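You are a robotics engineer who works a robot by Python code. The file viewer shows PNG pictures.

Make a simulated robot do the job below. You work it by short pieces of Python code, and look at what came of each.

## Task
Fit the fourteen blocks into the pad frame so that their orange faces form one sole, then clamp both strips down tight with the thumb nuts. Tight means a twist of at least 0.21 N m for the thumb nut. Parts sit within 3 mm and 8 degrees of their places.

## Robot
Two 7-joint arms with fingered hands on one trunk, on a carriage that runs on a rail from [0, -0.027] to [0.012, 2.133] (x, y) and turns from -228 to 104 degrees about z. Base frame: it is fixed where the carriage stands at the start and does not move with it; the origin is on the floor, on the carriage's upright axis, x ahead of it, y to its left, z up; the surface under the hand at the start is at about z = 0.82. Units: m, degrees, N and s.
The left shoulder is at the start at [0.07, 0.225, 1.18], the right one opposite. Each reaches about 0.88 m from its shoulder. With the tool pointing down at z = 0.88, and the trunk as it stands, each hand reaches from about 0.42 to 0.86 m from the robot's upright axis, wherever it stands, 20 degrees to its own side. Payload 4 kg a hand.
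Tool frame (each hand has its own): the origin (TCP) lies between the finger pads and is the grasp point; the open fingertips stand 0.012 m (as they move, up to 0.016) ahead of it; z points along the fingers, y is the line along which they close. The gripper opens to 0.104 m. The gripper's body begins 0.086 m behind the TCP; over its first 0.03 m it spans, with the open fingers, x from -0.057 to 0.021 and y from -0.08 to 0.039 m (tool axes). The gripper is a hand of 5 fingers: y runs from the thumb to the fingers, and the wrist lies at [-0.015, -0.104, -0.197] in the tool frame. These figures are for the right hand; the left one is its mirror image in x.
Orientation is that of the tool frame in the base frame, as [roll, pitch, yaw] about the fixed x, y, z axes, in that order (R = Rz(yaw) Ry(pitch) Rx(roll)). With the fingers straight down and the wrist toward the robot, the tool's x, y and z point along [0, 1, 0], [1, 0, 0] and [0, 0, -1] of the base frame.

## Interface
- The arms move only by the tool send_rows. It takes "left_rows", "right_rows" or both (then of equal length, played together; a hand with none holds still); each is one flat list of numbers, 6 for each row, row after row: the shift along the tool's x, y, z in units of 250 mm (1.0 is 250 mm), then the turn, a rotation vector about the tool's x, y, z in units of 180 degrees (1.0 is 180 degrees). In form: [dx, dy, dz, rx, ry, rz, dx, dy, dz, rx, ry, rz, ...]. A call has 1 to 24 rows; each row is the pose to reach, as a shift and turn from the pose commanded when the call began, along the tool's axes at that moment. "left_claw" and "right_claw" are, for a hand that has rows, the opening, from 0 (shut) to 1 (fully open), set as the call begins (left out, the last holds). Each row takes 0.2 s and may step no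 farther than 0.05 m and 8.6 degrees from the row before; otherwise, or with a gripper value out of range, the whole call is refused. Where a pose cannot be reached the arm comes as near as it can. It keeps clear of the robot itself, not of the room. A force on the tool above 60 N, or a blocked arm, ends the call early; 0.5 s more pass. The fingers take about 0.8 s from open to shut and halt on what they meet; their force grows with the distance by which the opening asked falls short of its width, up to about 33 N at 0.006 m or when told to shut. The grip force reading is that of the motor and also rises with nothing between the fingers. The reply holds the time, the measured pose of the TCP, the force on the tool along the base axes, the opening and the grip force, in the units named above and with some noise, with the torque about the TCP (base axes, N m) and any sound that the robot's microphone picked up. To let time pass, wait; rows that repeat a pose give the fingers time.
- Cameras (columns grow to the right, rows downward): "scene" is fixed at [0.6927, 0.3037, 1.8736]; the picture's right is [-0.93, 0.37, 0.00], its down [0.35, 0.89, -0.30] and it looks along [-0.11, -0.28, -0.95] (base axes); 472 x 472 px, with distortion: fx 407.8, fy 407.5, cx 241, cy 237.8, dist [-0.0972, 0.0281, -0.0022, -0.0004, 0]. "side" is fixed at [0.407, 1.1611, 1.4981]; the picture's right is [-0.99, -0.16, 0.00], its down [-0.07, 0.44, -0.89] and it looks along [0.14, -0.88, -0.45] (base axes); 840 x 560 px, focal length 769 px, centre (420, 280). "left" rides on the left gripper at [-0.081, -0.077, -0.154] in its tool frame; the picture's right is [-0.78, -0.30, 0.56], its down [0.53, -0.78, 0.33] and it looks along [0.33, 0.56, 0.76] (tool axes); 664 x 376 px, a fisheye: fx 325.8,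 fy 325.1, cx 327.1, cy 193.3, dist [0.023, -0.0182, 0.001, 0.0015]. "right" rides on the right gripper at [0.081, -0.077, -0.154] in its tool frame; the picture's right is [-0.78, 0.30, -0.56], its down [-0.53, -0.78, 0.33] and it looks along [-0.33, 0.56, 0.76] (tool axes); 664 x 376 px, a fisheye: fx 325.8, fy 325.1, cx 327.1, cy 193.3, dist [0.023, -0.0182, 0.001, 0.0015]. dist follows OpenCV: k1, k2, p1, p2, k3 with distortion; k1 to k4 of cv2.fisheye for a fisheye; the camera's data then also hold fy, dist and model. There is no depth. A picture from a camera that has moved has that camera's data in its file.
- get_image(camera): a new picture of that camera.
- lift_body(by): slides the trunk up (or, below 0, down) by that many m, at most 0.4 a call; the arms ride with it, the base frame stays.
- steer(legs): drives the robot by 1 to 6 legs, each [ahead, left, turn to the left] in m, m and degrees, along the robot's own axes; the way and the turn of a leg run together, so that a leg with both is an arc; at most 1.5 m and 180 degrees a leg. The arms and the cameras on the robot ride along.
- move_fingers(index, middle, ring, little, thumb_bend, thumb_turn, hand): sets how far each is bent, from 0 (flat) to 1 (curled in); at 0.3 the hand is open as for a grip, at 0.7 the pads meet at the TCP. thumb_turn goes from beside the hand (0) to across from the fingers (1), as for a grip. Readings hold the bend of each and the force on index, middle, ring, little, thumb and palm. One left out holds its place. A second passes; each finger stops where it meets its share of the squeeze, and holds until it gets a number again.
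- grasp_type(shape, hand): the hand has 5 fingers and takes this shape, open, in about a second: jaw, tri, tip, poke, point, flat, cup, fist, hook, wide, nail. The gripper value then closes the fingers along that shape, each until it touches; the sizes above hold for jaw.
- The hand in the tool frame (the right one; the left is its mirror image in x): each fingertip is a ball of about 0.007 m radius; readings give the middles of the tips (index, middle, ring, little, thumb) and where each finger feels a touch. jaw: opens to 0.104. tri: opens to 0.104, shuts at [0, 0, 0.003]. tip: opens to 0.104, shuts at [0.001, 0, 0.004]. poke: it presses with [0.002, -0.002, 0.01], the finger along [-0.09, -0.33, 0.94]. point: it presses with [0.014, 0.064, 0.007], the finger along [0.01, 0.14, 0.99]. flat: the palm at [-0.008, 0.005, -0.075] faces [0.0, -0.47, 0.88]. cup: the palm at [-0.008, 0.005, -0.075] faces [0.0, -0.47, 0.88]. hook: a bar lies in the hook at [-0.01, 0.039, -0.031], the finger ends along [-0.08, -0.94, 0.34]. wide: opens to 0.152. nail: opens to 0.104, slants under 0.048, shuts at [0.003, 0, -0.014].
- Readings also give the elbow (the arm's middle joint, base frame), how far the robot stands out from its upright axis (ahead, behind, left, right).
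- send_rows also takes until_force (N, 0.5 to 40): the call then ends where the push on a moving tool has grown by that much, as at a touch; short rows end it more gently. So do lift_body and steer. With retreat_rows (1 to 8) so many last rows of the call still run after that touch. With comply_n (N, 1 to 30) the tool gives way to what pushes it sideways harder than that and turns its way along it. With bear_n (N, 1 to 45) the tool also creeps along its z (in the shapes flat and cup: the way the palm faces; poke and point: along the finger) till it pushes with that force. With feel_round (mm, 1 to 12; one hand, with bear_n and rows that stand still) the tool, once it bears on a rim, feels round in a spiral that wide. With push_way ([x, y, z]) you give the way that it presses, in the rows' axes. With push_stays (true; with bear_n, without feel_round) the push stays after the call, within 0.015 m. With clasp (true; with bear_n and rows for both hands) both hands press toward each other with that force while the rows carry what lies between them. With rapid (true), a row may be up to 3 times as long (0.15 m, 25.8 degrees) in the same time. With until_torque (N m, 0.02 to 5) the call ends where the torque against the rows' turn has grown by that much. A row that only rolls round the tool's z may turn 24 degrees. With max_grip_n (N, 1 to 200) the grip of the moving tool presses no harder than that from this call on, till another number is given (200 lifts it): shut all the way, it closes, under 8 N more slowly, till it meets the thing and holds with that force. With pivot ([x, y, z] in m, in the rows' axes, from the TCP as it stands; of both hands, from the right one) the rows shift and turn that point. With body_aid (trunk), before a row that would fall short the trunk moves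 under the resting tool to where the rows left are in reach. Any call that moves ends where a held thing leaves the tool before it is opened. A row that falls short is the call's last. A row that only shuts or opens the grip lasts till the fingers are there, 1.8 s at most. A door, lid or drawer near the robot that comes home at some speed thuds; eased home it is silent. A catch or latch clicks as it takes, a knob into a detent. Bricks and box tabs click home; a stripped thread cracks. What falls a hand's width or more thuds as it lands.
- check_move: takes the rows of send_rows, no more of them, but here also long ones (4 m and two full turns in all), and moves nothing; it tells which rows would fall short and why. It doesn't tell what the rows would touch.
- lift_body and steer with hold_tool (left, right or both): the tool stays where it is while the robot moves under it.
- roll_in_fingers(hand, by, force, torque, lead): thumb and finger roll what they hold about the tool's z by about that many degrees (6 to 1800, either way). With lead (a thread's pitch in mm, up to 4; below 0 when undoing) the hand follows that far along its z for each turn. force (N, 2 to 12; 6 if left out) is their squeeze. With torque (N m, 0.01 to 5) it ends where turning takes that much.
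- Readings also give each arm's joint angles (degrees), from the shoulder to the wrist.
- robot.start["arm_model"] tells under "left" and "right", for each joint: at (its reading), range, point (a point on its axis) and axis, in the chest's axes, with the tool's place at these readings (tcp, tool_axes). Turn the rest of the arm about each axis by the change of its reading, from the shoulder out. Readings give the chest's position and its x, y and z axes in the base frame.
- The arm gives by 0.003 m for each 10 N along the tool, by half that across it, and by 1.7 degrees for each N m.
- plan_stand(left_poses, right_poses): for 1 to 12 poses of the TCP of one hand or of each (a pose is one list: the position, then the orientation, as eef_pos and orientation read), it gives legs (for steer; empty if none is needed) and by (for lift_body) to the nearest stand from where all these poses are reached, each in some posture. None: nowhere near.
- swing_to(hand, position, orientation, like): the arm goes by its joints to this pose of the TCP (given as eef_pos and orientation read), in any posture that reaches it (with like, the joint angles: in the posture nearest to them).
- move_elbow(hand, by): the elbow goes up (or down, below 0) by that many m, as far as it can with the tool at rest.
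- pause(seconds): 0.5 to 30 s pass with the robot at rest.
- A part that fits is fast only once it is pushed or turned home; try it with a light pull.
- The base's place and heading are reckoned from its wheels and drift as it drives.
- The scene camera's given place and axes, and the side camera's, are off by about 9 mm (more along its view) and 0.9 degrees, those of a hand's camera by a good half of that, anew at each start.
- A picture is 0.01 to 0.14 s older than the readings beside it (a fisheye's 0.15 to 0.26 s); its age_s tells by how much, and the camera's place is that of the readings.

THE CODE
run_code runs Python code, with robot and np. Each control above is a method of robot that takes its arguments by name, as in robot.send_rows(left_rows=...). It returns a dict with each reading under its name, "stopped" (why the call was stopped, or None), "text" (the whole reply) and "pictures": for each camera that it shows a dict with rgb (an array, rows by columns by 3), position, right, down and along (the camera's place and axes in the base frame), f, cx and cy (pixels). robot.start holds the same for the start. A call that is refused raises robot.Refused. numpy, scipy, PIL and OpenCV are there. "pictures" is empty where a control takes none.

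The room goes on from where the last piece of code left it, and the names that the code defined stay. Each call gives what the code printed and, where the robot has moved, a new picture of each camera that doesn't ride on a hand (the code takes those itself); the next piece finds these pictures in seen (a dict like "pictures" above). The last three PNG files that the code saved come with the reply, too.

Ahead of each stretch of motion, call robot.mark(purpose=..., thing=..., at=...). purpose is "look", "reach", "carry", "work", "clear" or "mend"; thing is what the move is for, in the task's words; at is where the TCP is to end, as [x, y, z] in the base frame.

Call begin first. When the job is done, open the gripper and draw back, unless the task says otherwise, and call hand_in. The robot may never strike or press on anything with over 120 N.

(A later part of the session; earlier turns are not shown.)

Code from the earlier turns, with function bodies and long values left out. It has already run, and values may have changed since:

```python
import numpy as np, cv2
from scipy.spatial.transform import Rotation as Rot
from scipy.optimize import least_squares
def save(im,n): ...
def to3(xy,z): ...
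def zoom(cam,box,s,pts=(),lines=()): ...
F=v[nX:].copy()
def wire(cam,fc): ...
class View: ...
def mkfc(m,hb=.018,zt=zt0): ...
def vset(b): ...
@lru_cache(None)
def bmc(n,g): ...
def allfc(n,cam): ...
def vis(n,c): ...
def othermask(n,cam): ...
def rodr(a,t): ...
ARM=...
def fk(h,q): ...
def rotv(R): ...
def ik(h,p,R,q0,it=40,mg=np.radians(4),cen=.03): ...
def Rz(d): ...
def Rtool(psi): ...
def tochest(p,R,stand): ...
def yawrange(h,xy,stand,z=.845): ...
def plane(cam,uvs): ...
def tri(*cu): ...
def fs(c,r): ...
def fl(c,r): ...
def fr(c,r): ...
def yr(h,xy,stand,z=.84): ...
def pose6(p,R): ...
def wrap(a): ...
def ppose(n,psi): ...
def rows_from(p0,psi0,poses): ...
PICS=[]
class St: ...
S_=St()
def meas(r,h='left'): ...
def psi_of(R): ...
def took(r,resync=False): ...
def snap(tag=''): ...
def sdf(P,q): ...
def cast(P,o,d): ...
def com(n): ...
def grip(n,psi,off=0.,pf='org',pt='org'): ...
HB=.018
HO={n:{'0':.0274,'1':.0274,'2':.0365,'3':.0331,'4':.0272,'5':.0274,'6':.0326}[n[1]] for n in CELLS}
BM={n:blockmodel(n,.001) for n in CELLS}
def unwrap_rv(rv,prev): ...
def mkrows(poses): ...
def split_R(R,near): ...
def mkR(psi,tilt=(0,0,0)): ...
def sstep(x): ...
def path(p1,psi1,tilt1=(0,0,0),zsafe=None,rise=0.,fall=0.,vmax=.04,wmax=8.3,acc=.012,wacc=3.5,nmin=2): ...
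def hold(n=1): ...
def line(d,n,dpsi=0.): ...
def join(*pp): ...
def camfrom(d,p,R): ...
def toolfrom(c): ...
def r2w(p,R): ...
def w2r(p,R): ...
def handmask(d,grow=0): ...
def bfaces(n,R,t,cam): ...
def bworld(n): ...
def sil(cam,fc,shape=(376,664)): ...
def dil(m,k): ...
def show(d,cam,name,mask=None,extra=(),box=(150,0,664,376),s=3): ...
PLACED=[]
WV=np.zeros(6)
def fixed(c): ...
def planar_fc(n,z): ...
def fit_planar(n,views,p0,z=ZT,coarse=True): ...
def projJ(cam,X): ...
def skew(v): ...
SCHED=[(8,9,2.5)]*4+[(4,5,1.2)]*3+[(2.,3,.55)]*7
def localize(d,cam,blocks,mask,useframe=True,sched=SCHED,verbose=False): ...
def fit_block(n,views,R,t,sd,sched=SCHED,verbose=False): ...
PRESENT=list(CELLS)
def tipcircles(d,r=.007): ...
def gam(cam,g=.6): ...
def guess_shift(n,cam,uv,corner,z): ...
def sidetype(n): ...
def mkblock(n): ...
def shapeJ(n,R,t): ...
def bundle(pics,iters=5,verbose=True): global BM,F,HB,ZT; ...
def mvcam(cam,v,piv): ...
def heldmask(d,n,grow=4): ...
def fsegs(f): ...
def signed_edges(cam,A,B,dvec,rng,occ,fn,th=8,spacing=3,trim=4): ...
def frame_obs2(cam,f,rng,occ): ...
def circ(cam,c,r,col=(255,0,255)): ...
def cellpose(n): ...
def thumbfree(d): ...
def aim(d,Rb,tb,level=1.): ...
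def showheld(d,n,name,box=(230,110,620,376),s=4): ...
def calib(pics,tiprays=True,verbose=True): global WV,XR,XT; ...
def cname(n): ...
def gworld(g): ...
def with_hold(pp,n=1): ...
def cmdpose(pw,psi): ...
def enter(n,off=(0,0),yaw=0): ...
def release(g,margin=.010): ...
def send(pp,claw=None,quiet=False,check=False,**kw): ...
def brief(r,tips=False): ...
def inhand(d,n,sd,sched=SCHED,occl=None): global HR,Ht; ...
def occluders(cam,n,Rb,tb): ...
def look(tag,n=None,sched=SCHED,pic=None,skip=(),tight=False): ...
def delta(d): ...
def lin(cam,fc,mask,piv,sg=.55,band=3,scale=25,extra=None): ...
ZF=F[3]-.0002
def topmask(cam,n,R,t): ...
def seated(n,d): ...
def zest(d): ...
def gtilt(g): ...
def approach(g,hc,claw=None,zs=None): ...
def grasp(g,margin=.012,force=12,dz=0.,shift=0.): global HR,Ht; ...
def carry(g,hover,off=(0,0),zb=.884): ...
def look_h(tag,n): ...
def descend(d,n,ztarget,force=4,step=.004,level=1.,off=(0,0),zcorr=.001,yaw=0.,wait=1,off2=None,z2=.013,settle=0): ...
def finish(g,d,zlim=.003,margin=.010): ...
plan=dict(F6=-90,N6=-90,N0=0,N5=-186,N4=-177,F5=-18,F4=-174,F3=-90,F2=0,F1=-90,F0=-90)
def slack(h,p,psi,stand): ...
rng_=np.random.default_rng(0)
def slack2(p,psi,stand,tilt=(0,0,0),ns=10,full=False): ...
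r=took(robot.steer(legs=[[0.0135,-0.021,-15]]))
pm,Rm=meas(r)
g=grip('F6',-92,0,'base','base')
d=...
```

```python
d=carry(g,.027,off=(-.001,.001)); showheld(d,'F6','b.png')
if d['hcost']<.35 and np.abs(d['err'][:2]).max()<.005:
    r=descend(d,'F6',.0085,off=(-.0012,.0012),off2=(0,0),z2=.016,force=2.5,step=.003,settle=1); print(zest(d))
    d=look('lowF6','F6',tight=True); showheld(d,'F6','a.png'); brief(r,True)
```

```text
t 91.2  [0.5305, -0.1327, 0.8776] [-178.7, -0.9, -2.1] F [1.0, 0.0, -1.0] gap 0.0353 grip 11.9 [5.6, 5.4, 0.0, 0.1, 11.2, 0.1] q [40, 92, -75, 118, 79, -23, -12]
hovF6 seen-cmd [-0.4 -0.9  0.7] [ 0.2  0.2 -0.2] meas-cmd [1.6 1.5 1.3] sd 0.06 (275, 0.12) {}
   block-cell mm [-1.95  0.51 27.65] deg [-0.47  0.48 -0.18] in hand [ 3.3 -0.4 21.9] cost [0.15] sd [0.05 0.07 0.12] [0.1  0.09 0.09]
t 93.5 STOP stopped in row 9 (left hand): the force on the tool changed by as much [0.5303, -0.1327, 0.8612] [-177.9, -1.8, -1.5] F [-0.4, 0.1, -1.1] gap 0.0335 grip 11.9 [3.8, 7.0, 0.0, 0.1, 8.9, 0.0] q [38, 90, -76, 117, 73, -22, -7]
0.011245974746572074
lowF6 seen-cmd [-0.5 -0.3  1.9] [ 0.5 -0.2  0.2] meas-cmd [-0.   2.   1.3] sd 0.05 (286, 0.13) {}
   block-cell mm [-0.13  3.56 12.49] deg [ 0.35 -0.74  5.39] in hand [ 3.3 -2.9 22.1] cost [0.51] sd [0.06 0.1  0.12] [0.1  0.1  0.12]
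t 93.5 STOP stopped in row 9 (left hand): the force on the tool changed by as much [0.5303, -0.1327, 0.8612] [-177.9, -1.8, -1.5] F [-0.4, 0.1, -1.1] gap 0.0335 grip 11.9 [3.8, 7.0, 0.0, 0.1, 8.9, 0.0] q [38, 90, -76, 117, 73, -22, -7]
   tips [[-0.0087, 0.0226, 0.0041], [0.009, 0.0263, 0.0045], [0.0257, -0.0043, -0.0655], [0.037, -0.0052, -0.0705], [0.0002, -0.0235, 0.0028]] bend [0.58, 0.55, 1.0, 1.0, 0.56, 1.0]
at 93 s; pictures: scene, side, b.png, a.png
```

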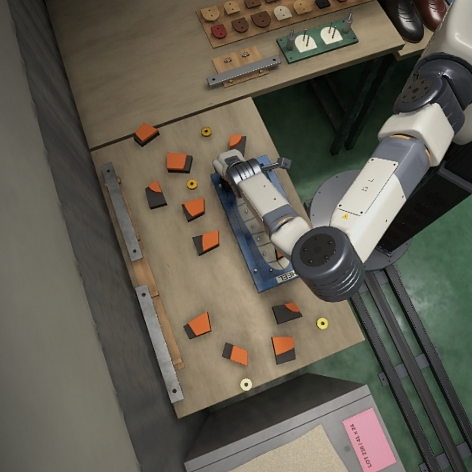

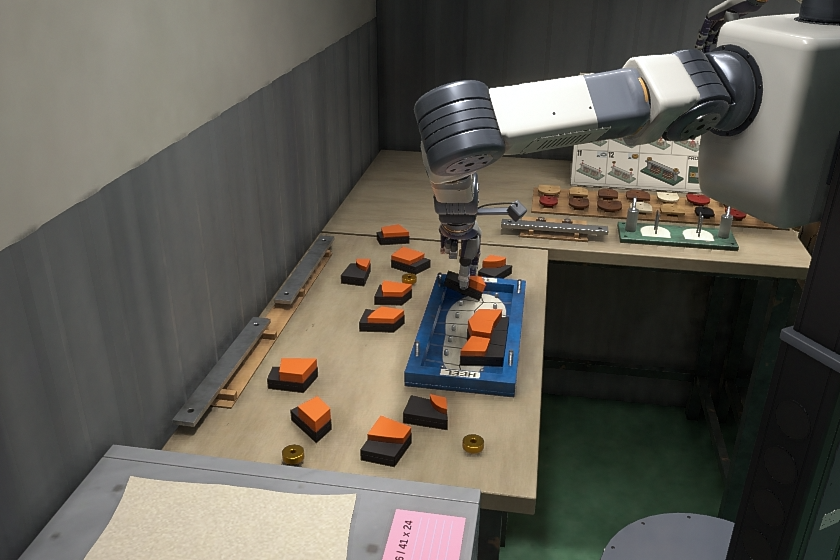

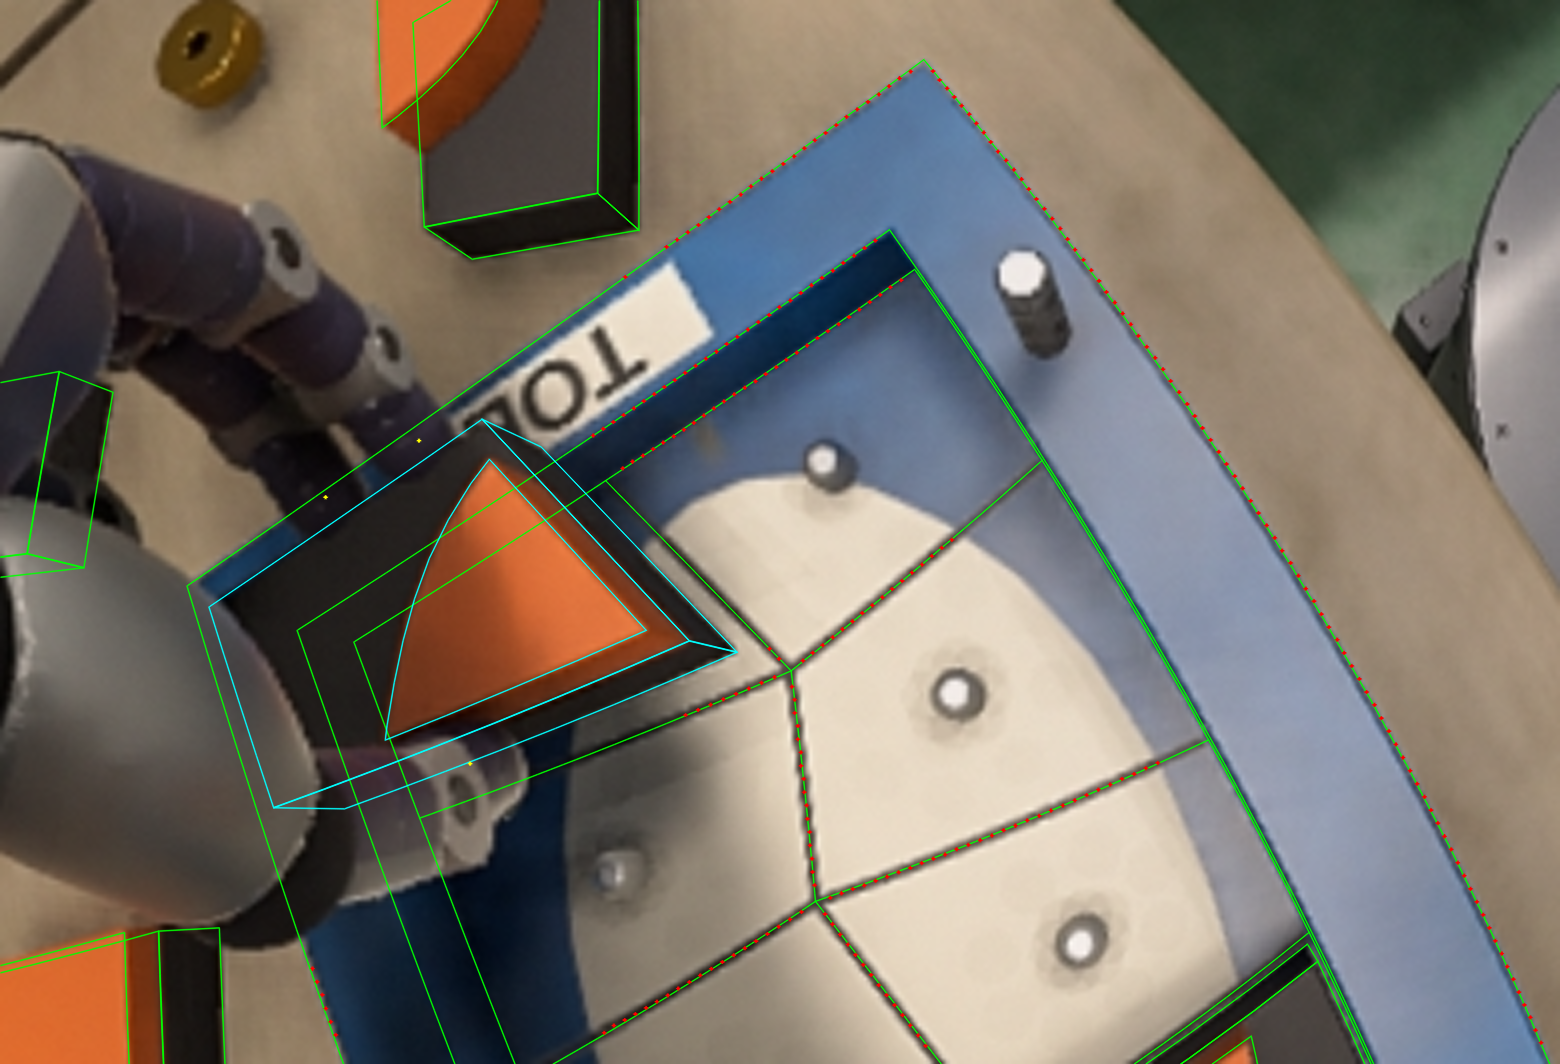

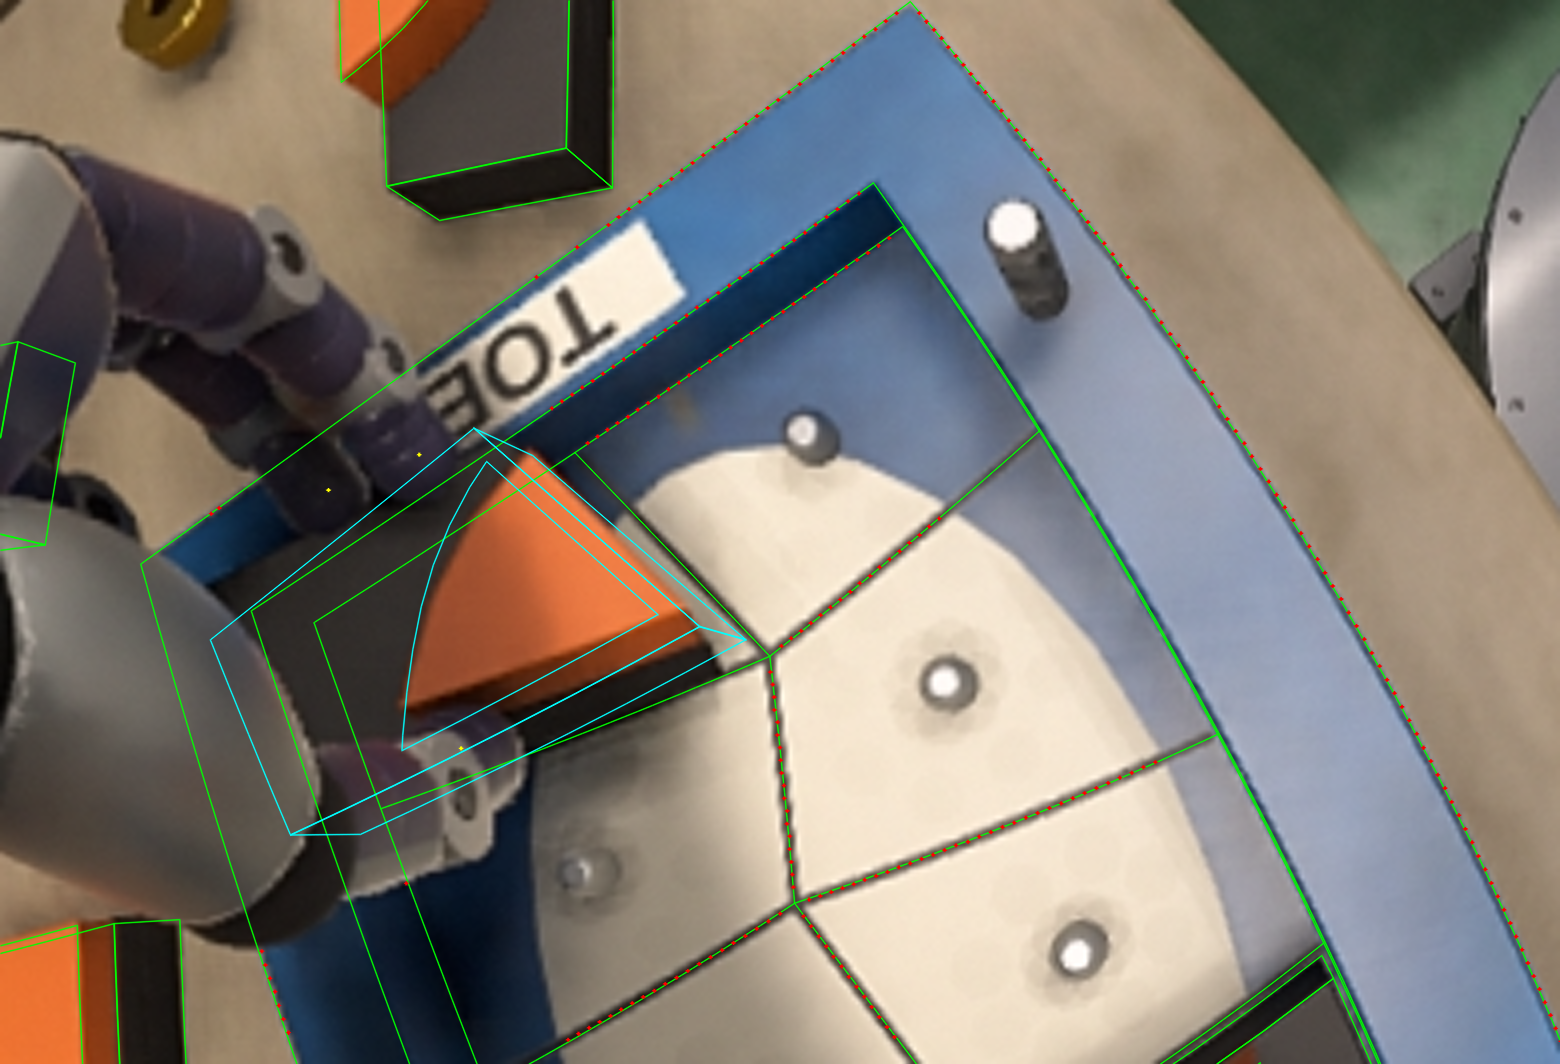

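```python
cs_={c:fixed(c) for c in ('scene','side')}
byt={d['tag']:d for d in PICS}; d=byt['lowF6']; H0R,H0t=byt['hovF6']['HR'],byt['hovF6']['Ht']; c0=camfrom(d,np.zeros(3),np.eye(3)); pw,Rw=toolfrom(d['loc']); Rc,tc=cellpose('F6')
best=[]
for ang in (-24,-16,-8,8,16):
    Q=Rot.from_rotvec([0,np.radians(ang),0]).as_matrix(); piv=np.array([.005,0,.004]); HR,Ht=Q@H0R,piv+Q@(H0t-piv)
    cost,s=inhand(d,'F6',(.003,.003,.001,.08,.15,.08),SCHED+SCHED[-4:]); best.append((cost[0],HR,Ht))
    print(ang,cost,((pw+Rw@Ht-tc)*1000).round(1),np.degrees(rotv(Rw@HR@Rc.T)).round(1))
_,HR,Ht=min(best,key=lambda b:b[0]); Rb,tb=Rw@HR,pw+Rw@Ht
print('foot corners (frame mm)',((to3(BM['F6']['base'],0)@Rb.T+tb-np.r_[F[:2],ZF])*1000).round(1))
print('balls in block',((d['tips'][[0,1,4]]-Ht)@HR*1000).round(1),S_.r.get('left_touch'))
showheld(d,'F6','a.png',box=(250,170,450,340),s=6)
save(zoom(gam(cs_['side']),(425,245,515,315),14,[],wire(cs_['side'],bfaces('F6',Rb,tb,cs_['side']))),'b.png')
save(zoom(gam(cs_['side']),(425,245,515,315),14),'c.png')
```

```text
-24 [0.26] [-5.8  5.7 15.6] [ 2.  23.9  5.2]
-16 [0.34] [-2.3  6.7 17.2] [7.6 6.  0.8]
-8 [0.33] [ 1.2  3.8 10. ] [ 8.4 -7.8  1.1]
8 [0.28] [ 4.4  3.4 12.9] [  7.6 -15.2   2.2]
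16 [0.29] [ 4.4  3.3 13.1] [  7.5 -15.4   2.1]
foot corners (frame mm) [[ -14.4 -106.3   33. ]
 [   1.7 -150.7   25. ]
 [  55.5 -145.1    1.2]
 [  52.6 -108.4    3.1]]
balls in block [[-14.9 -26.7   9.6]
 [  0.7 -32.2  16.8]
 [ -2.9  18.2  16.3]] [[-0.0111, 0.0214, 0.0099], [0.0093, 0.0209, 0.0041], None, None, [-0.0001, -0.0191, 0.004]]
at 93 s; pictures: a.png, b.png, c.png
```

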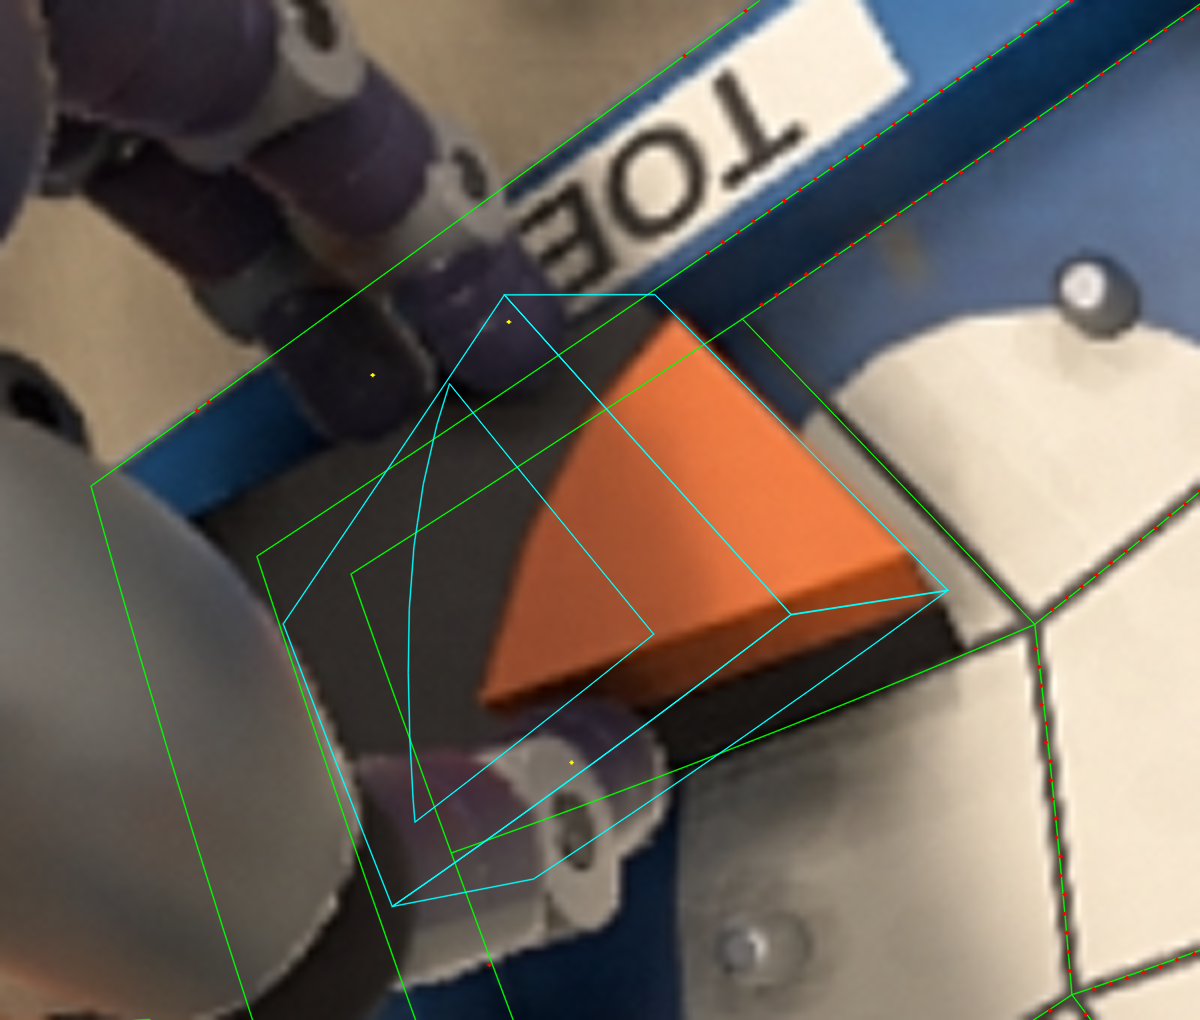

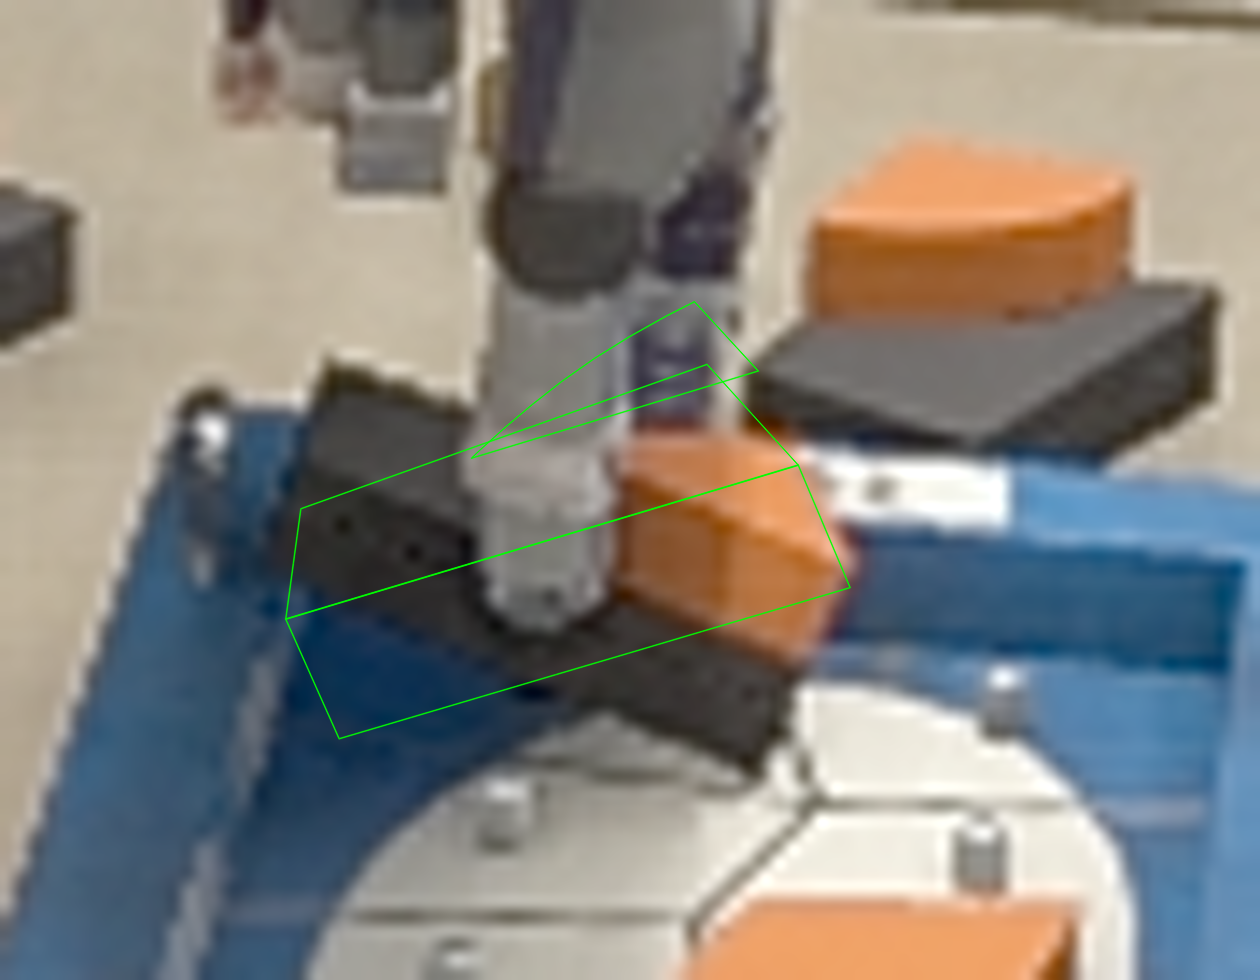

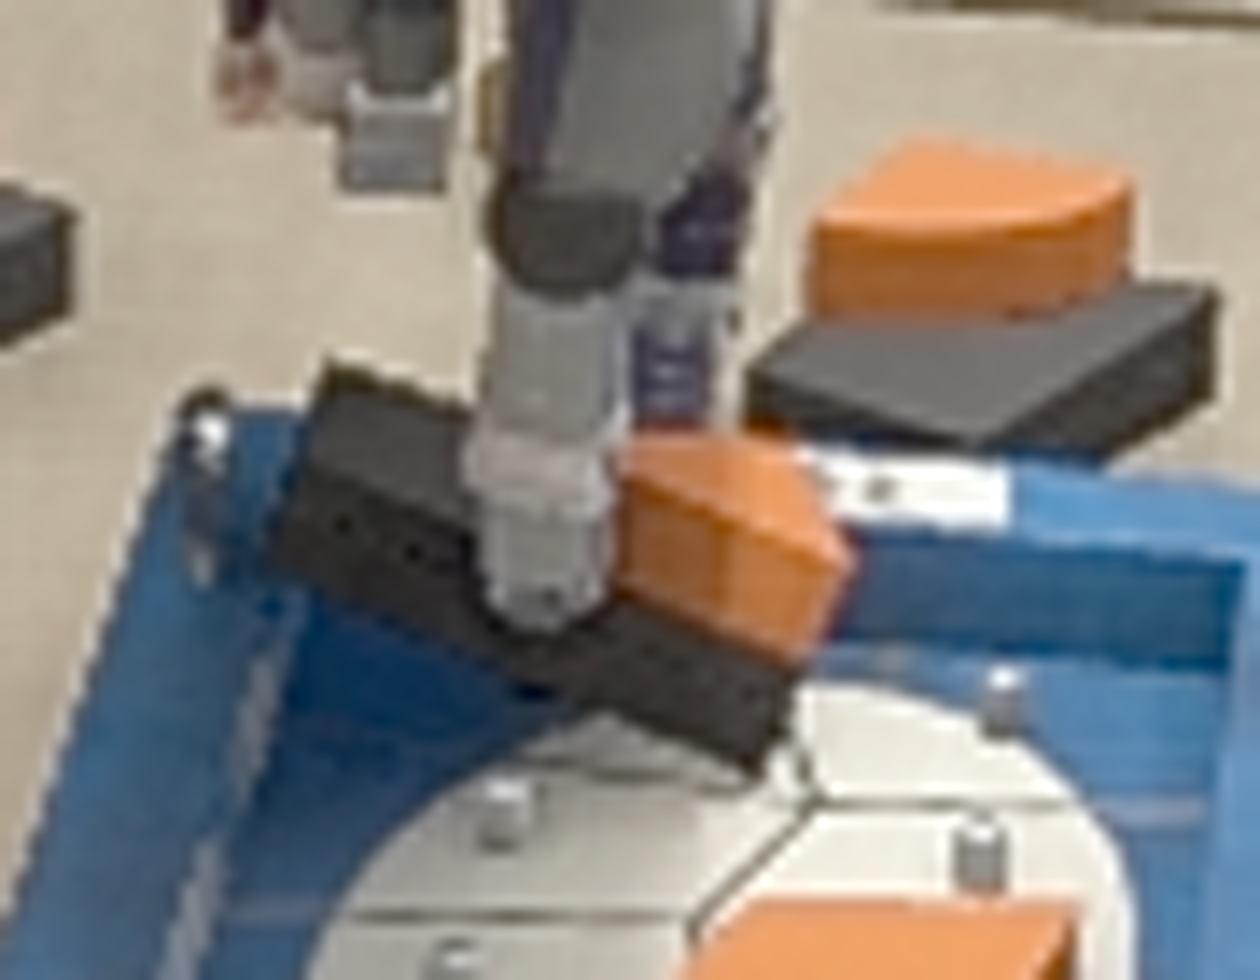

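```python
_,HR,Ht=best[-1]; Rb,tb=Rw@HR,pw+Rw@Ht
ms=np.ones(cs_['side'].img.shape[:2],bool); ms[245:292,457:470]=False; ms[245:276,457:480]=False
for it in range(2):
    m=handmask(d,1)|((cv2.erode(sil(d['loc'],bfaces('F6',Rb,tb,d['loc'])),np.ones((9,9),np.uint8))>0)&thumbfree(d))
    Rb,tb,cost,s=fit_block('F6',[(d['loc'],m),(cs_['side'],ms)],Rb,tb,(.003,.003,.003,.1,.1,.1),SCHED[4:]+SCHED[-4:])
    print(cost,((tb-tc)*1000).round(1),np.degrees(rotv(Rb@Rc.T)).round(1))
HR,Ht=Rw.T@Rb,Rw.T@(tb-pw)
print('foot corners (frame mm)',((to3(BM['F6']['base'],0)@Rb.T+tb-np.r_[F[:2],ZF])*1000).round(1))
print('balls in block',((d['tips'][[0,1,4]]-Ht)@HR*1000).round(1)); print('touch in block',[(HR.T@(np.array(q)-Ht)*1000).round(1) for q in S_.r['left_touch'] if q is not None])
print('touch in frame',[((pw+Rw@np.array(q)-np.r_[F[:2],ZF])*1000).round(1) for q in S_.r['left_touch'] if q is not None])
print('hover touch',byt['hovF6']['r']['left_touch'],[(H0R.T@(np.array(q)-H0t)*1000).round(1) for q in byt['hovF6']['r']['left_touch'] if q is not None], byt['hovF6']['tips'][[0,1,4]])
showheld(d,'F6','a.png',box=(250,170,450,340),s=6)
save(zoom(gam(cs_['side']),(425,245,515,315),14,[],wire(cs_['side'],bfaces('F6',Rb,tb,cs_['side']))),'b.png')
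```

```text
[0.29, 0.53] [ 5.1  2.5 12.2] [  7.  -16.1   1.9]
[0.29, 0.53] [ 5.2  2.5 12.1] [  7.  -16.1   1.9]
foot corners (frame mm) [[  -4.6 -106.5    4. ]
 [  10.8 -151.8    2.4]
 [  67.6 -151.    18.9]
 [  65.8 -114.4   23.2]]
balls in block [[-13.5 -21.8  24.3]
 [  3.3 -26.8  20. ]
 [ -2.1  23.5  19.2]]
touch in block [array([-17.2, -20.8,  19.1]), array([  4. , -21.4,  19.8]), array([-2.9, 19.1, 18.5])]
touch in frame [array([  14. , -154.1,   23.2]), array([  34.3, -154.5,   29.6]), array([  26. , -114.3,   31.2])]
hover touch [[-0.0088, 0.0212, 0.004], [0.009, 0.0201, 0.0036], None, None, [-0.0003, -0.0211, 0.0039]] [array([-13.3, -21.8,  16.8]), array([  4.5, -21.3,  17.7]), array([-3.4, 20.1, 18.7])] [[-0.0094  0.0249  0.0043]
 [ 0.0095  0.025   0.0038]
 [ 0.0001 -0.0259  0.0037]]
at 93 s; pictures: a.png, b.png
```

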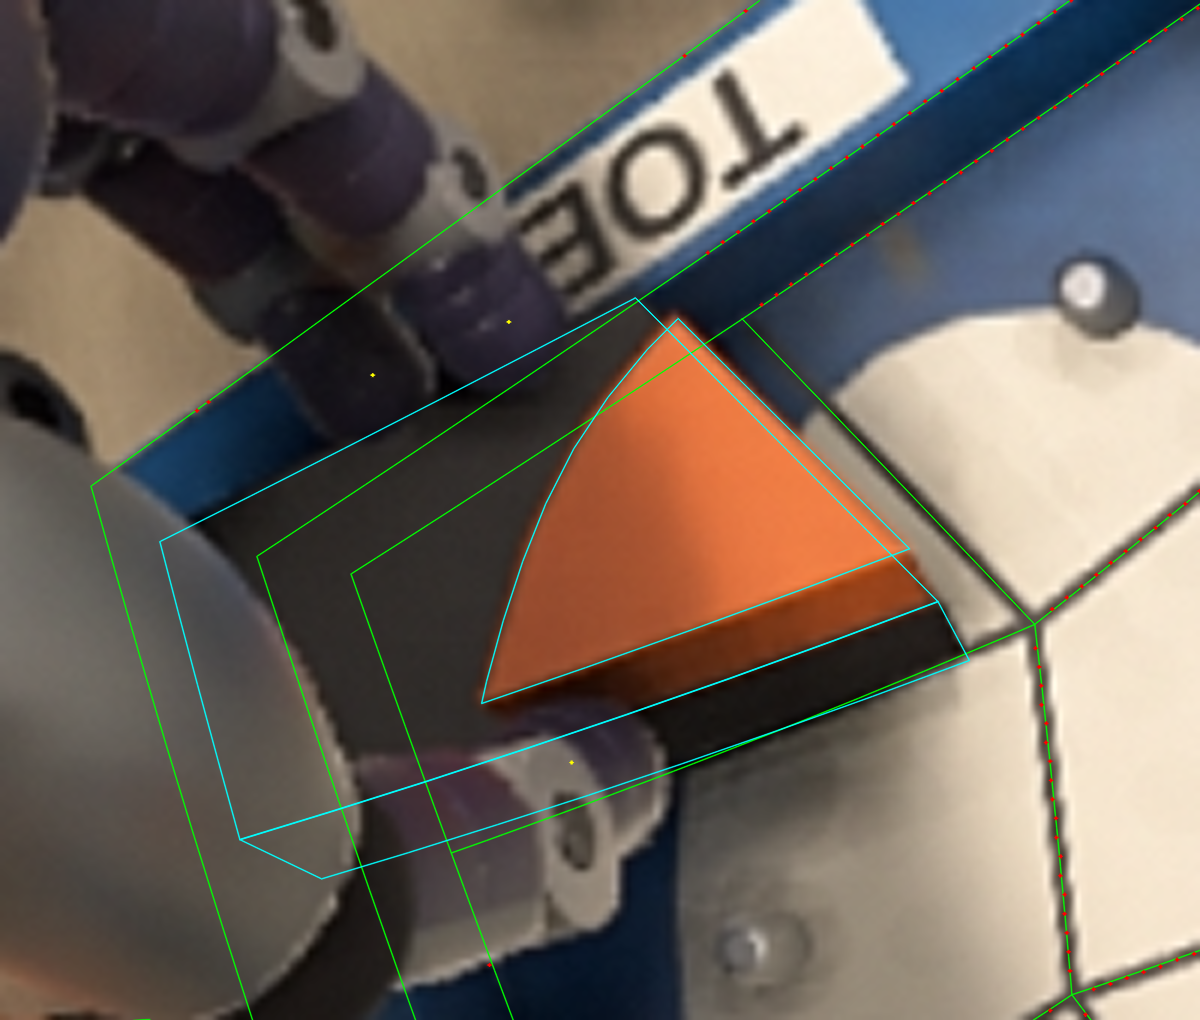

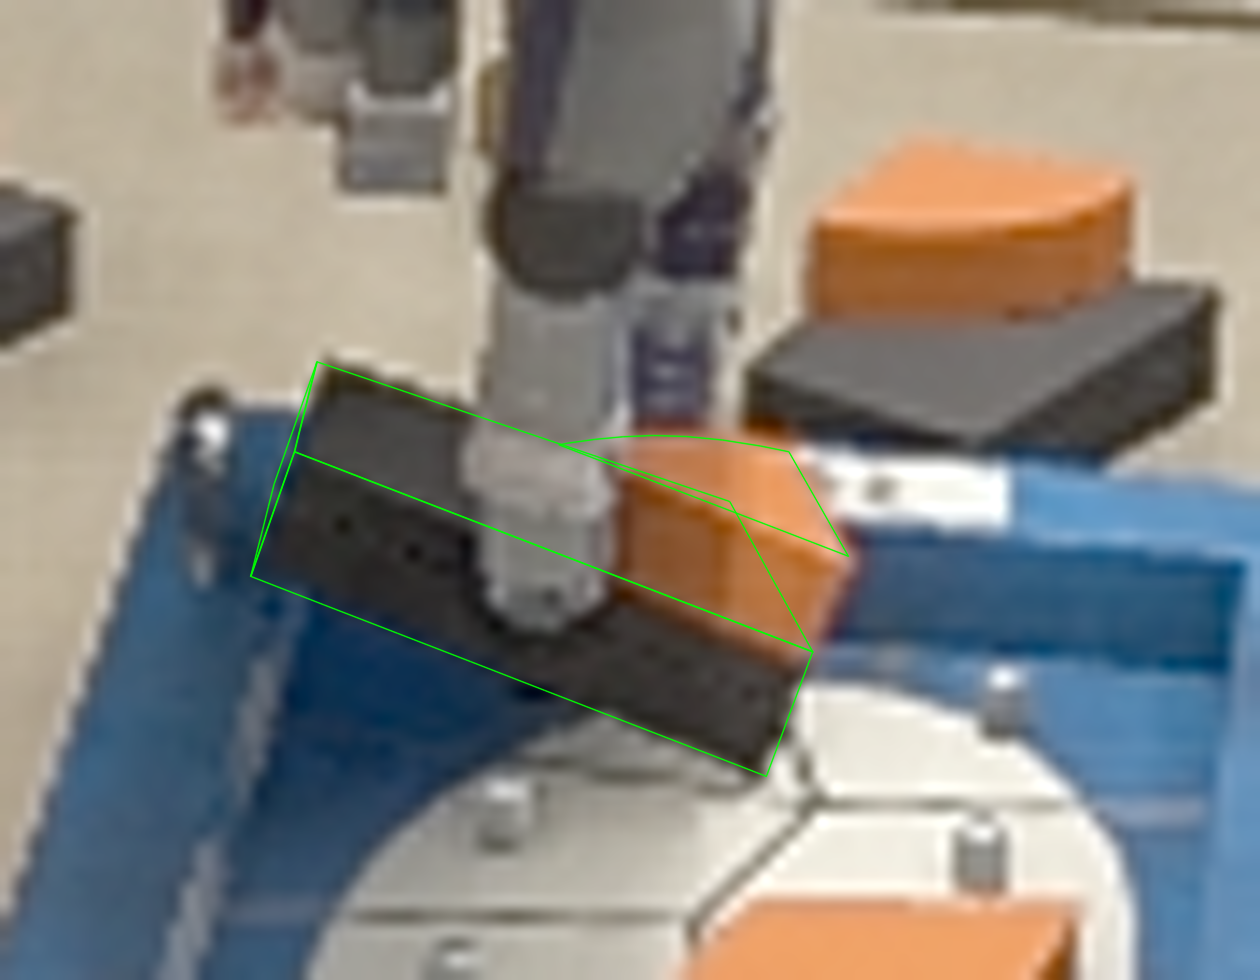

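```python
robot.mark(purpose='mend',thing=cname('F6'),at=[float(x) for x in S_.p+[-.006,-.0006,-.002]])
r=send(with_hold(line([-.006,-.0006,.0003],3)),until_force=3); brief(r,True); print(r.get('left_touch'))
def look2(tag,n,sidebox=None):
    global HR,Ht
    d=snap(tag); m=handmask(d,2); d['mask0']=m.copy(); d['mask']=m&heldmask(d,n,8); d['world']={k:(k,'in' if k in PLACED else 'lie') for k in PRESENT}
    localize(d,camfrom(d,*r2w(d['pc'],d['Rc'])),[k for k in PRESENT if k not in PLACED],d['mask']); delta(d)
    pw,Rw=toolfrom(d['loc']); cost,s=inhand(d,n,(.002,.002,.001,.05,.05,.05),SCHED+SCHED[-4:]); Rb,tb=Rw@HR,pw+Rw@Ht; Rc,tc=cellpose(n)
    d['err']=tb-tc; d['rerr']=np.degrees(rotv(Rb@Rc.T)); print(cost,(d['err']*1000).round(1),d['rerr'].round(1))
    print('foot corners',((to3(BM[n]['base'],0)@Rb.T+tb-np.r_[F[:2],ZF])*1000).round(1).tolist(),'nominal',((BM[n]['base']+BM[n]['c'])*1000).round(1).tolist())
    if sidebox: c=fixed('side'); save(zoom(gam(c),sidebox,12,[],wire(c,bfaces(n,Rb,tb,c))),'b.png')
    return d
d=look2('mendF6','F6',(425,245,515,315)); showheld(d,'F6','a.png',box=(250,170,450,340),s=5)
```

```text
t 94.8  [0.5234, -0.1329, 0.8635] [-177.9, -1.8, -1.6] F [0.4, 1.7, -1.0] gap 0.0334 grip 11.5 [1.3, 8.1, 0.0, 0.0, 9.9, 0.0] q [38, 90, -76, 118, 70, -22, -4]
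t 94.8  [0.5234, -0.1329, 0.8635] [-177.9, -1.8, -1.6] F [0.4, 1.7, -1.0] gap 0.0334 grip 11.5 [1.3, 8.1, 0.0, 0.0, 9.9, 0.0] q [38, 90, -76, 118, 70, -22, -4]
   tips [[-0.0088, 0.0212, 0.004], [0.009, 0.0263, 0.0045], [0.0257, -0.0043, -0.0655], [0.037, -0.0052, -0.0705], [0.0002, -0.0235, 0.0028]] bend [0.59, 0.55, 1.0, 1.0, 0.56, 1.0]
[[-0.0086, 0.0215, 0.011], [0.0094, 0.0209, 0.0046], None, None, [-0.0005, -0.0203, 0.0041]]
mendF6 seen-cmd [-0.9  0.   1.5] [ 0.6 -0.1  0.2] meas-cmd [-0.9  2.4  3.3] sd 0.06 (263, 0.13) {}
[0.37] [-2.5  4.3 12.5] [  9.5 -15.8   2.2]
foot corners [[-12.6, -104.8, 5.5], [3.3, -149.8, 2.0], [60.2, -149.0, 18.3], [58.0, -112.7, 24.1]] nominal [[-10.0, -108.1], [3.7, -154.1], [62.8, -154.1], [62.8, -117.2]]
at 95 s; pictures: scene, side, b.png, a.png
```

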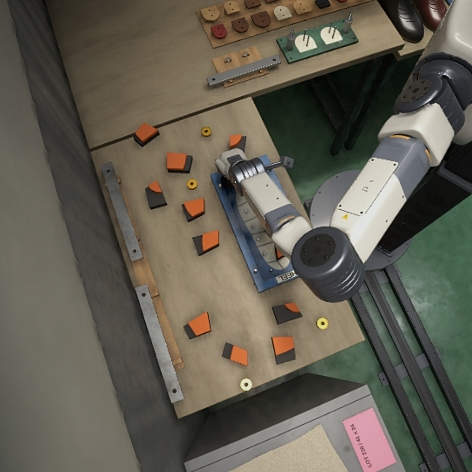

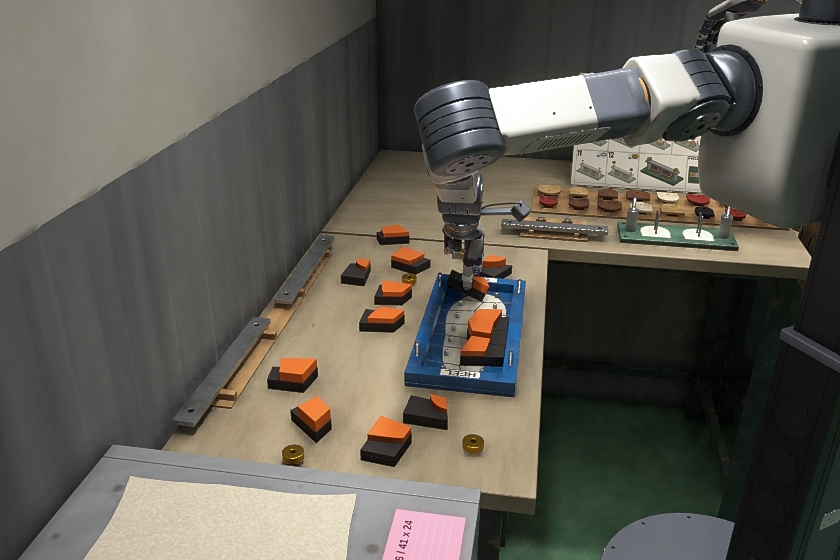

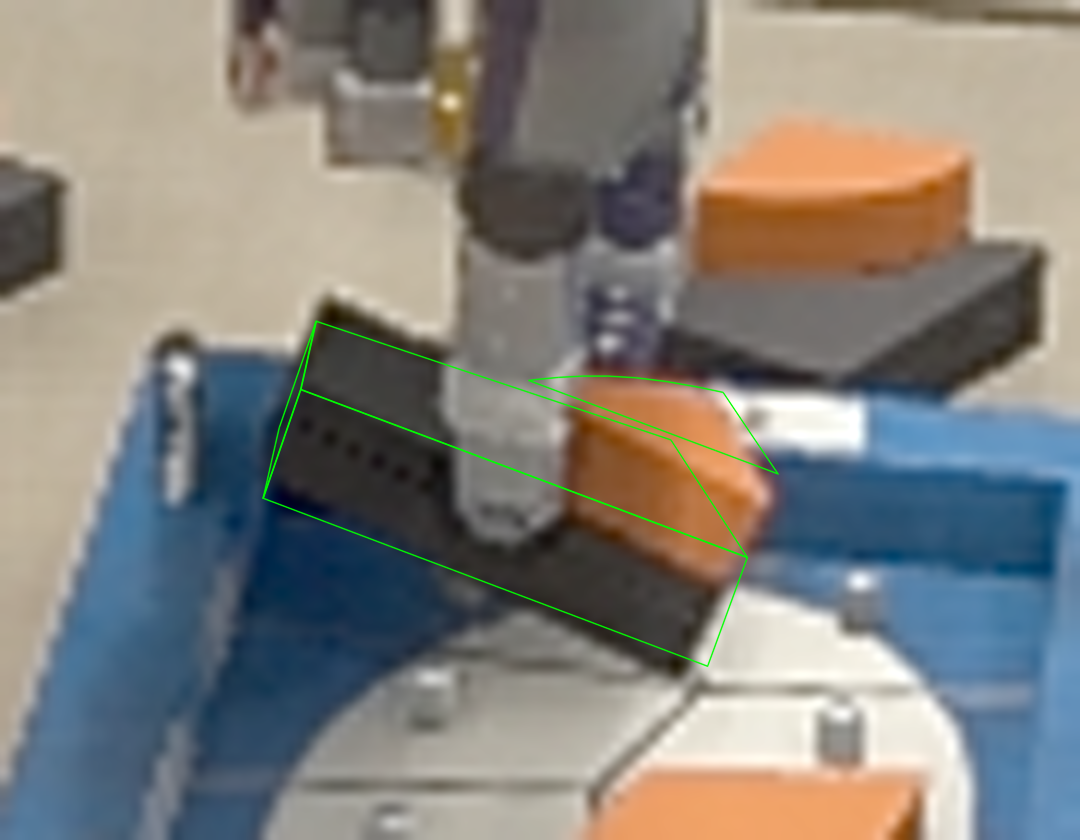

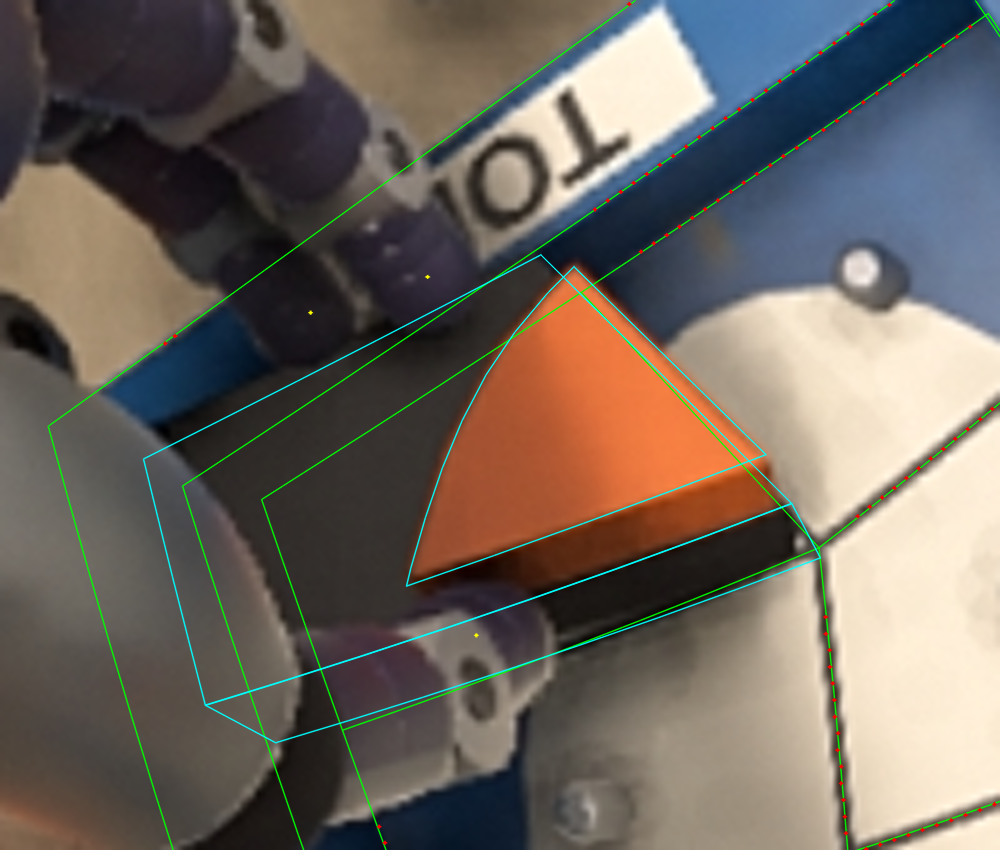

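```python
cs_={'side':fixed('side')}; m6=BM['F6']; Q=m6['base']; O=m6['org']
iB=np.linalg.norm(O-Q[0],axis=1).argmin(); iA=O[:,1].argmin(); iC=O[:,0].argmax(); h=HO['F6']
def zz(box,s,c,r): return np.array([box[0]+(c+.5)/s-.5,box[1]+(r+.5)/s-.5])
cor=[(d['loc'],np.r_[O[iA],h],zz((250,170),5,575,262),.7),(d['loc'],np.r_[O[iB],h],zz((250,170),5,771,463),.7),(d['loc'],np.r_[O[iC],h],zz((250,170),5,413,577),.7),(d['loc'],np.r_[Q[0],HB],zz((250,170),5,792,507),1),(d['loc'],np.r_[Q[0],0],zz((250,170),5,796,558),1.5),
 (cs_['side'],np.r_[Q[2],HB],zz((425,245),12,328,297),.5),(cs_['side'],np.r_[Q[0],h],zz((425,245),12,774,492),.5),(cs_['side'],np.r_[Q[0],HB],zz((425,245),12,722,592),.5),(cs_['side'],np.r_[Q[0],0],zz((425,245),12,680,677),.5)]
pw,Rw=toolfrom(d['loc']); Rb,tb=Rw@HR,pw+Rw@Ht
s=least_squares(lambda v:np.concatenate([(c.proj(Rot.from_rotvec(v[3:]).as_matrix()@Rb@X+tb+v[:3])-uv)/w for c,X,uv,w in cor]),np.zeros(6),x_scale=[.001]*3+[.02]*3)
Rb,tb=Rot.from_rotvec(s.x[3:]).as_matrix()@Rb,tb+s.x[:3]; print(s.fun.round(1))
def rep(n,Rb,tb):
    Rc,tc=cellpose(n); print(((tb-tc)*1000).round(1),np.degrees(rotv(Rb@Rc.T)).round(1),'foot',((to3(BM[n]['base'],0)@Rb.T+tb-np.r_[F[:2],ZF])*1000).round(1).tolist(),'top',((to3(BM[n]['base'],HB)@Rb.T+tb-np.r_[F[:2],ZF])*1000).round(1).tolist())
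rep('F6',Rb,tb); HR,Ht=Rw.T@Rb,Rw.T@(tb-pw)
print('balls in frame',((pw+d['tips'][[0,1,4]]@Rw.T-np.r_[F[:2],ZF])*1000).round(1))
showheld(d,'F6','a.png',box=(250,170,450,340),s=5); save(zoom(gam(cs_['side']),(425,245,515,315),12,[],wire(cs_['side'],bfaces('F6',Rb,tb,cs_['side']))),'b.png')
```

```text
[ 1.3  0.7  0.3 -0.3 -0.6  0.2 -1.5 -0.3  0.3 -0.5 -0.8 -0.5 -1.   1.5  1.5 -2.   0.6  0.8]
[-0.4  0.6 12.3] [  5.5 -20.2   0.8] foot [[-8.9, -107.5, 0.9], [5.4, -153.3, 1.4], [60.9, -153.5, 21.8], [59.8, -116.8, 25.2]] top [[-15.3, -109.3, 18.3], [-1.0, -155.1, 18.9], [54.5, -155.3, 39.3], [53.4, -118.6, 42.6]]
balls in frame [[   9.7 -154.5   29.1]
 [  27.3 -160.1   28.9]
 [  19.9 -110.2   32.6]]
at 95 s; pictures: a.png, b.png
```

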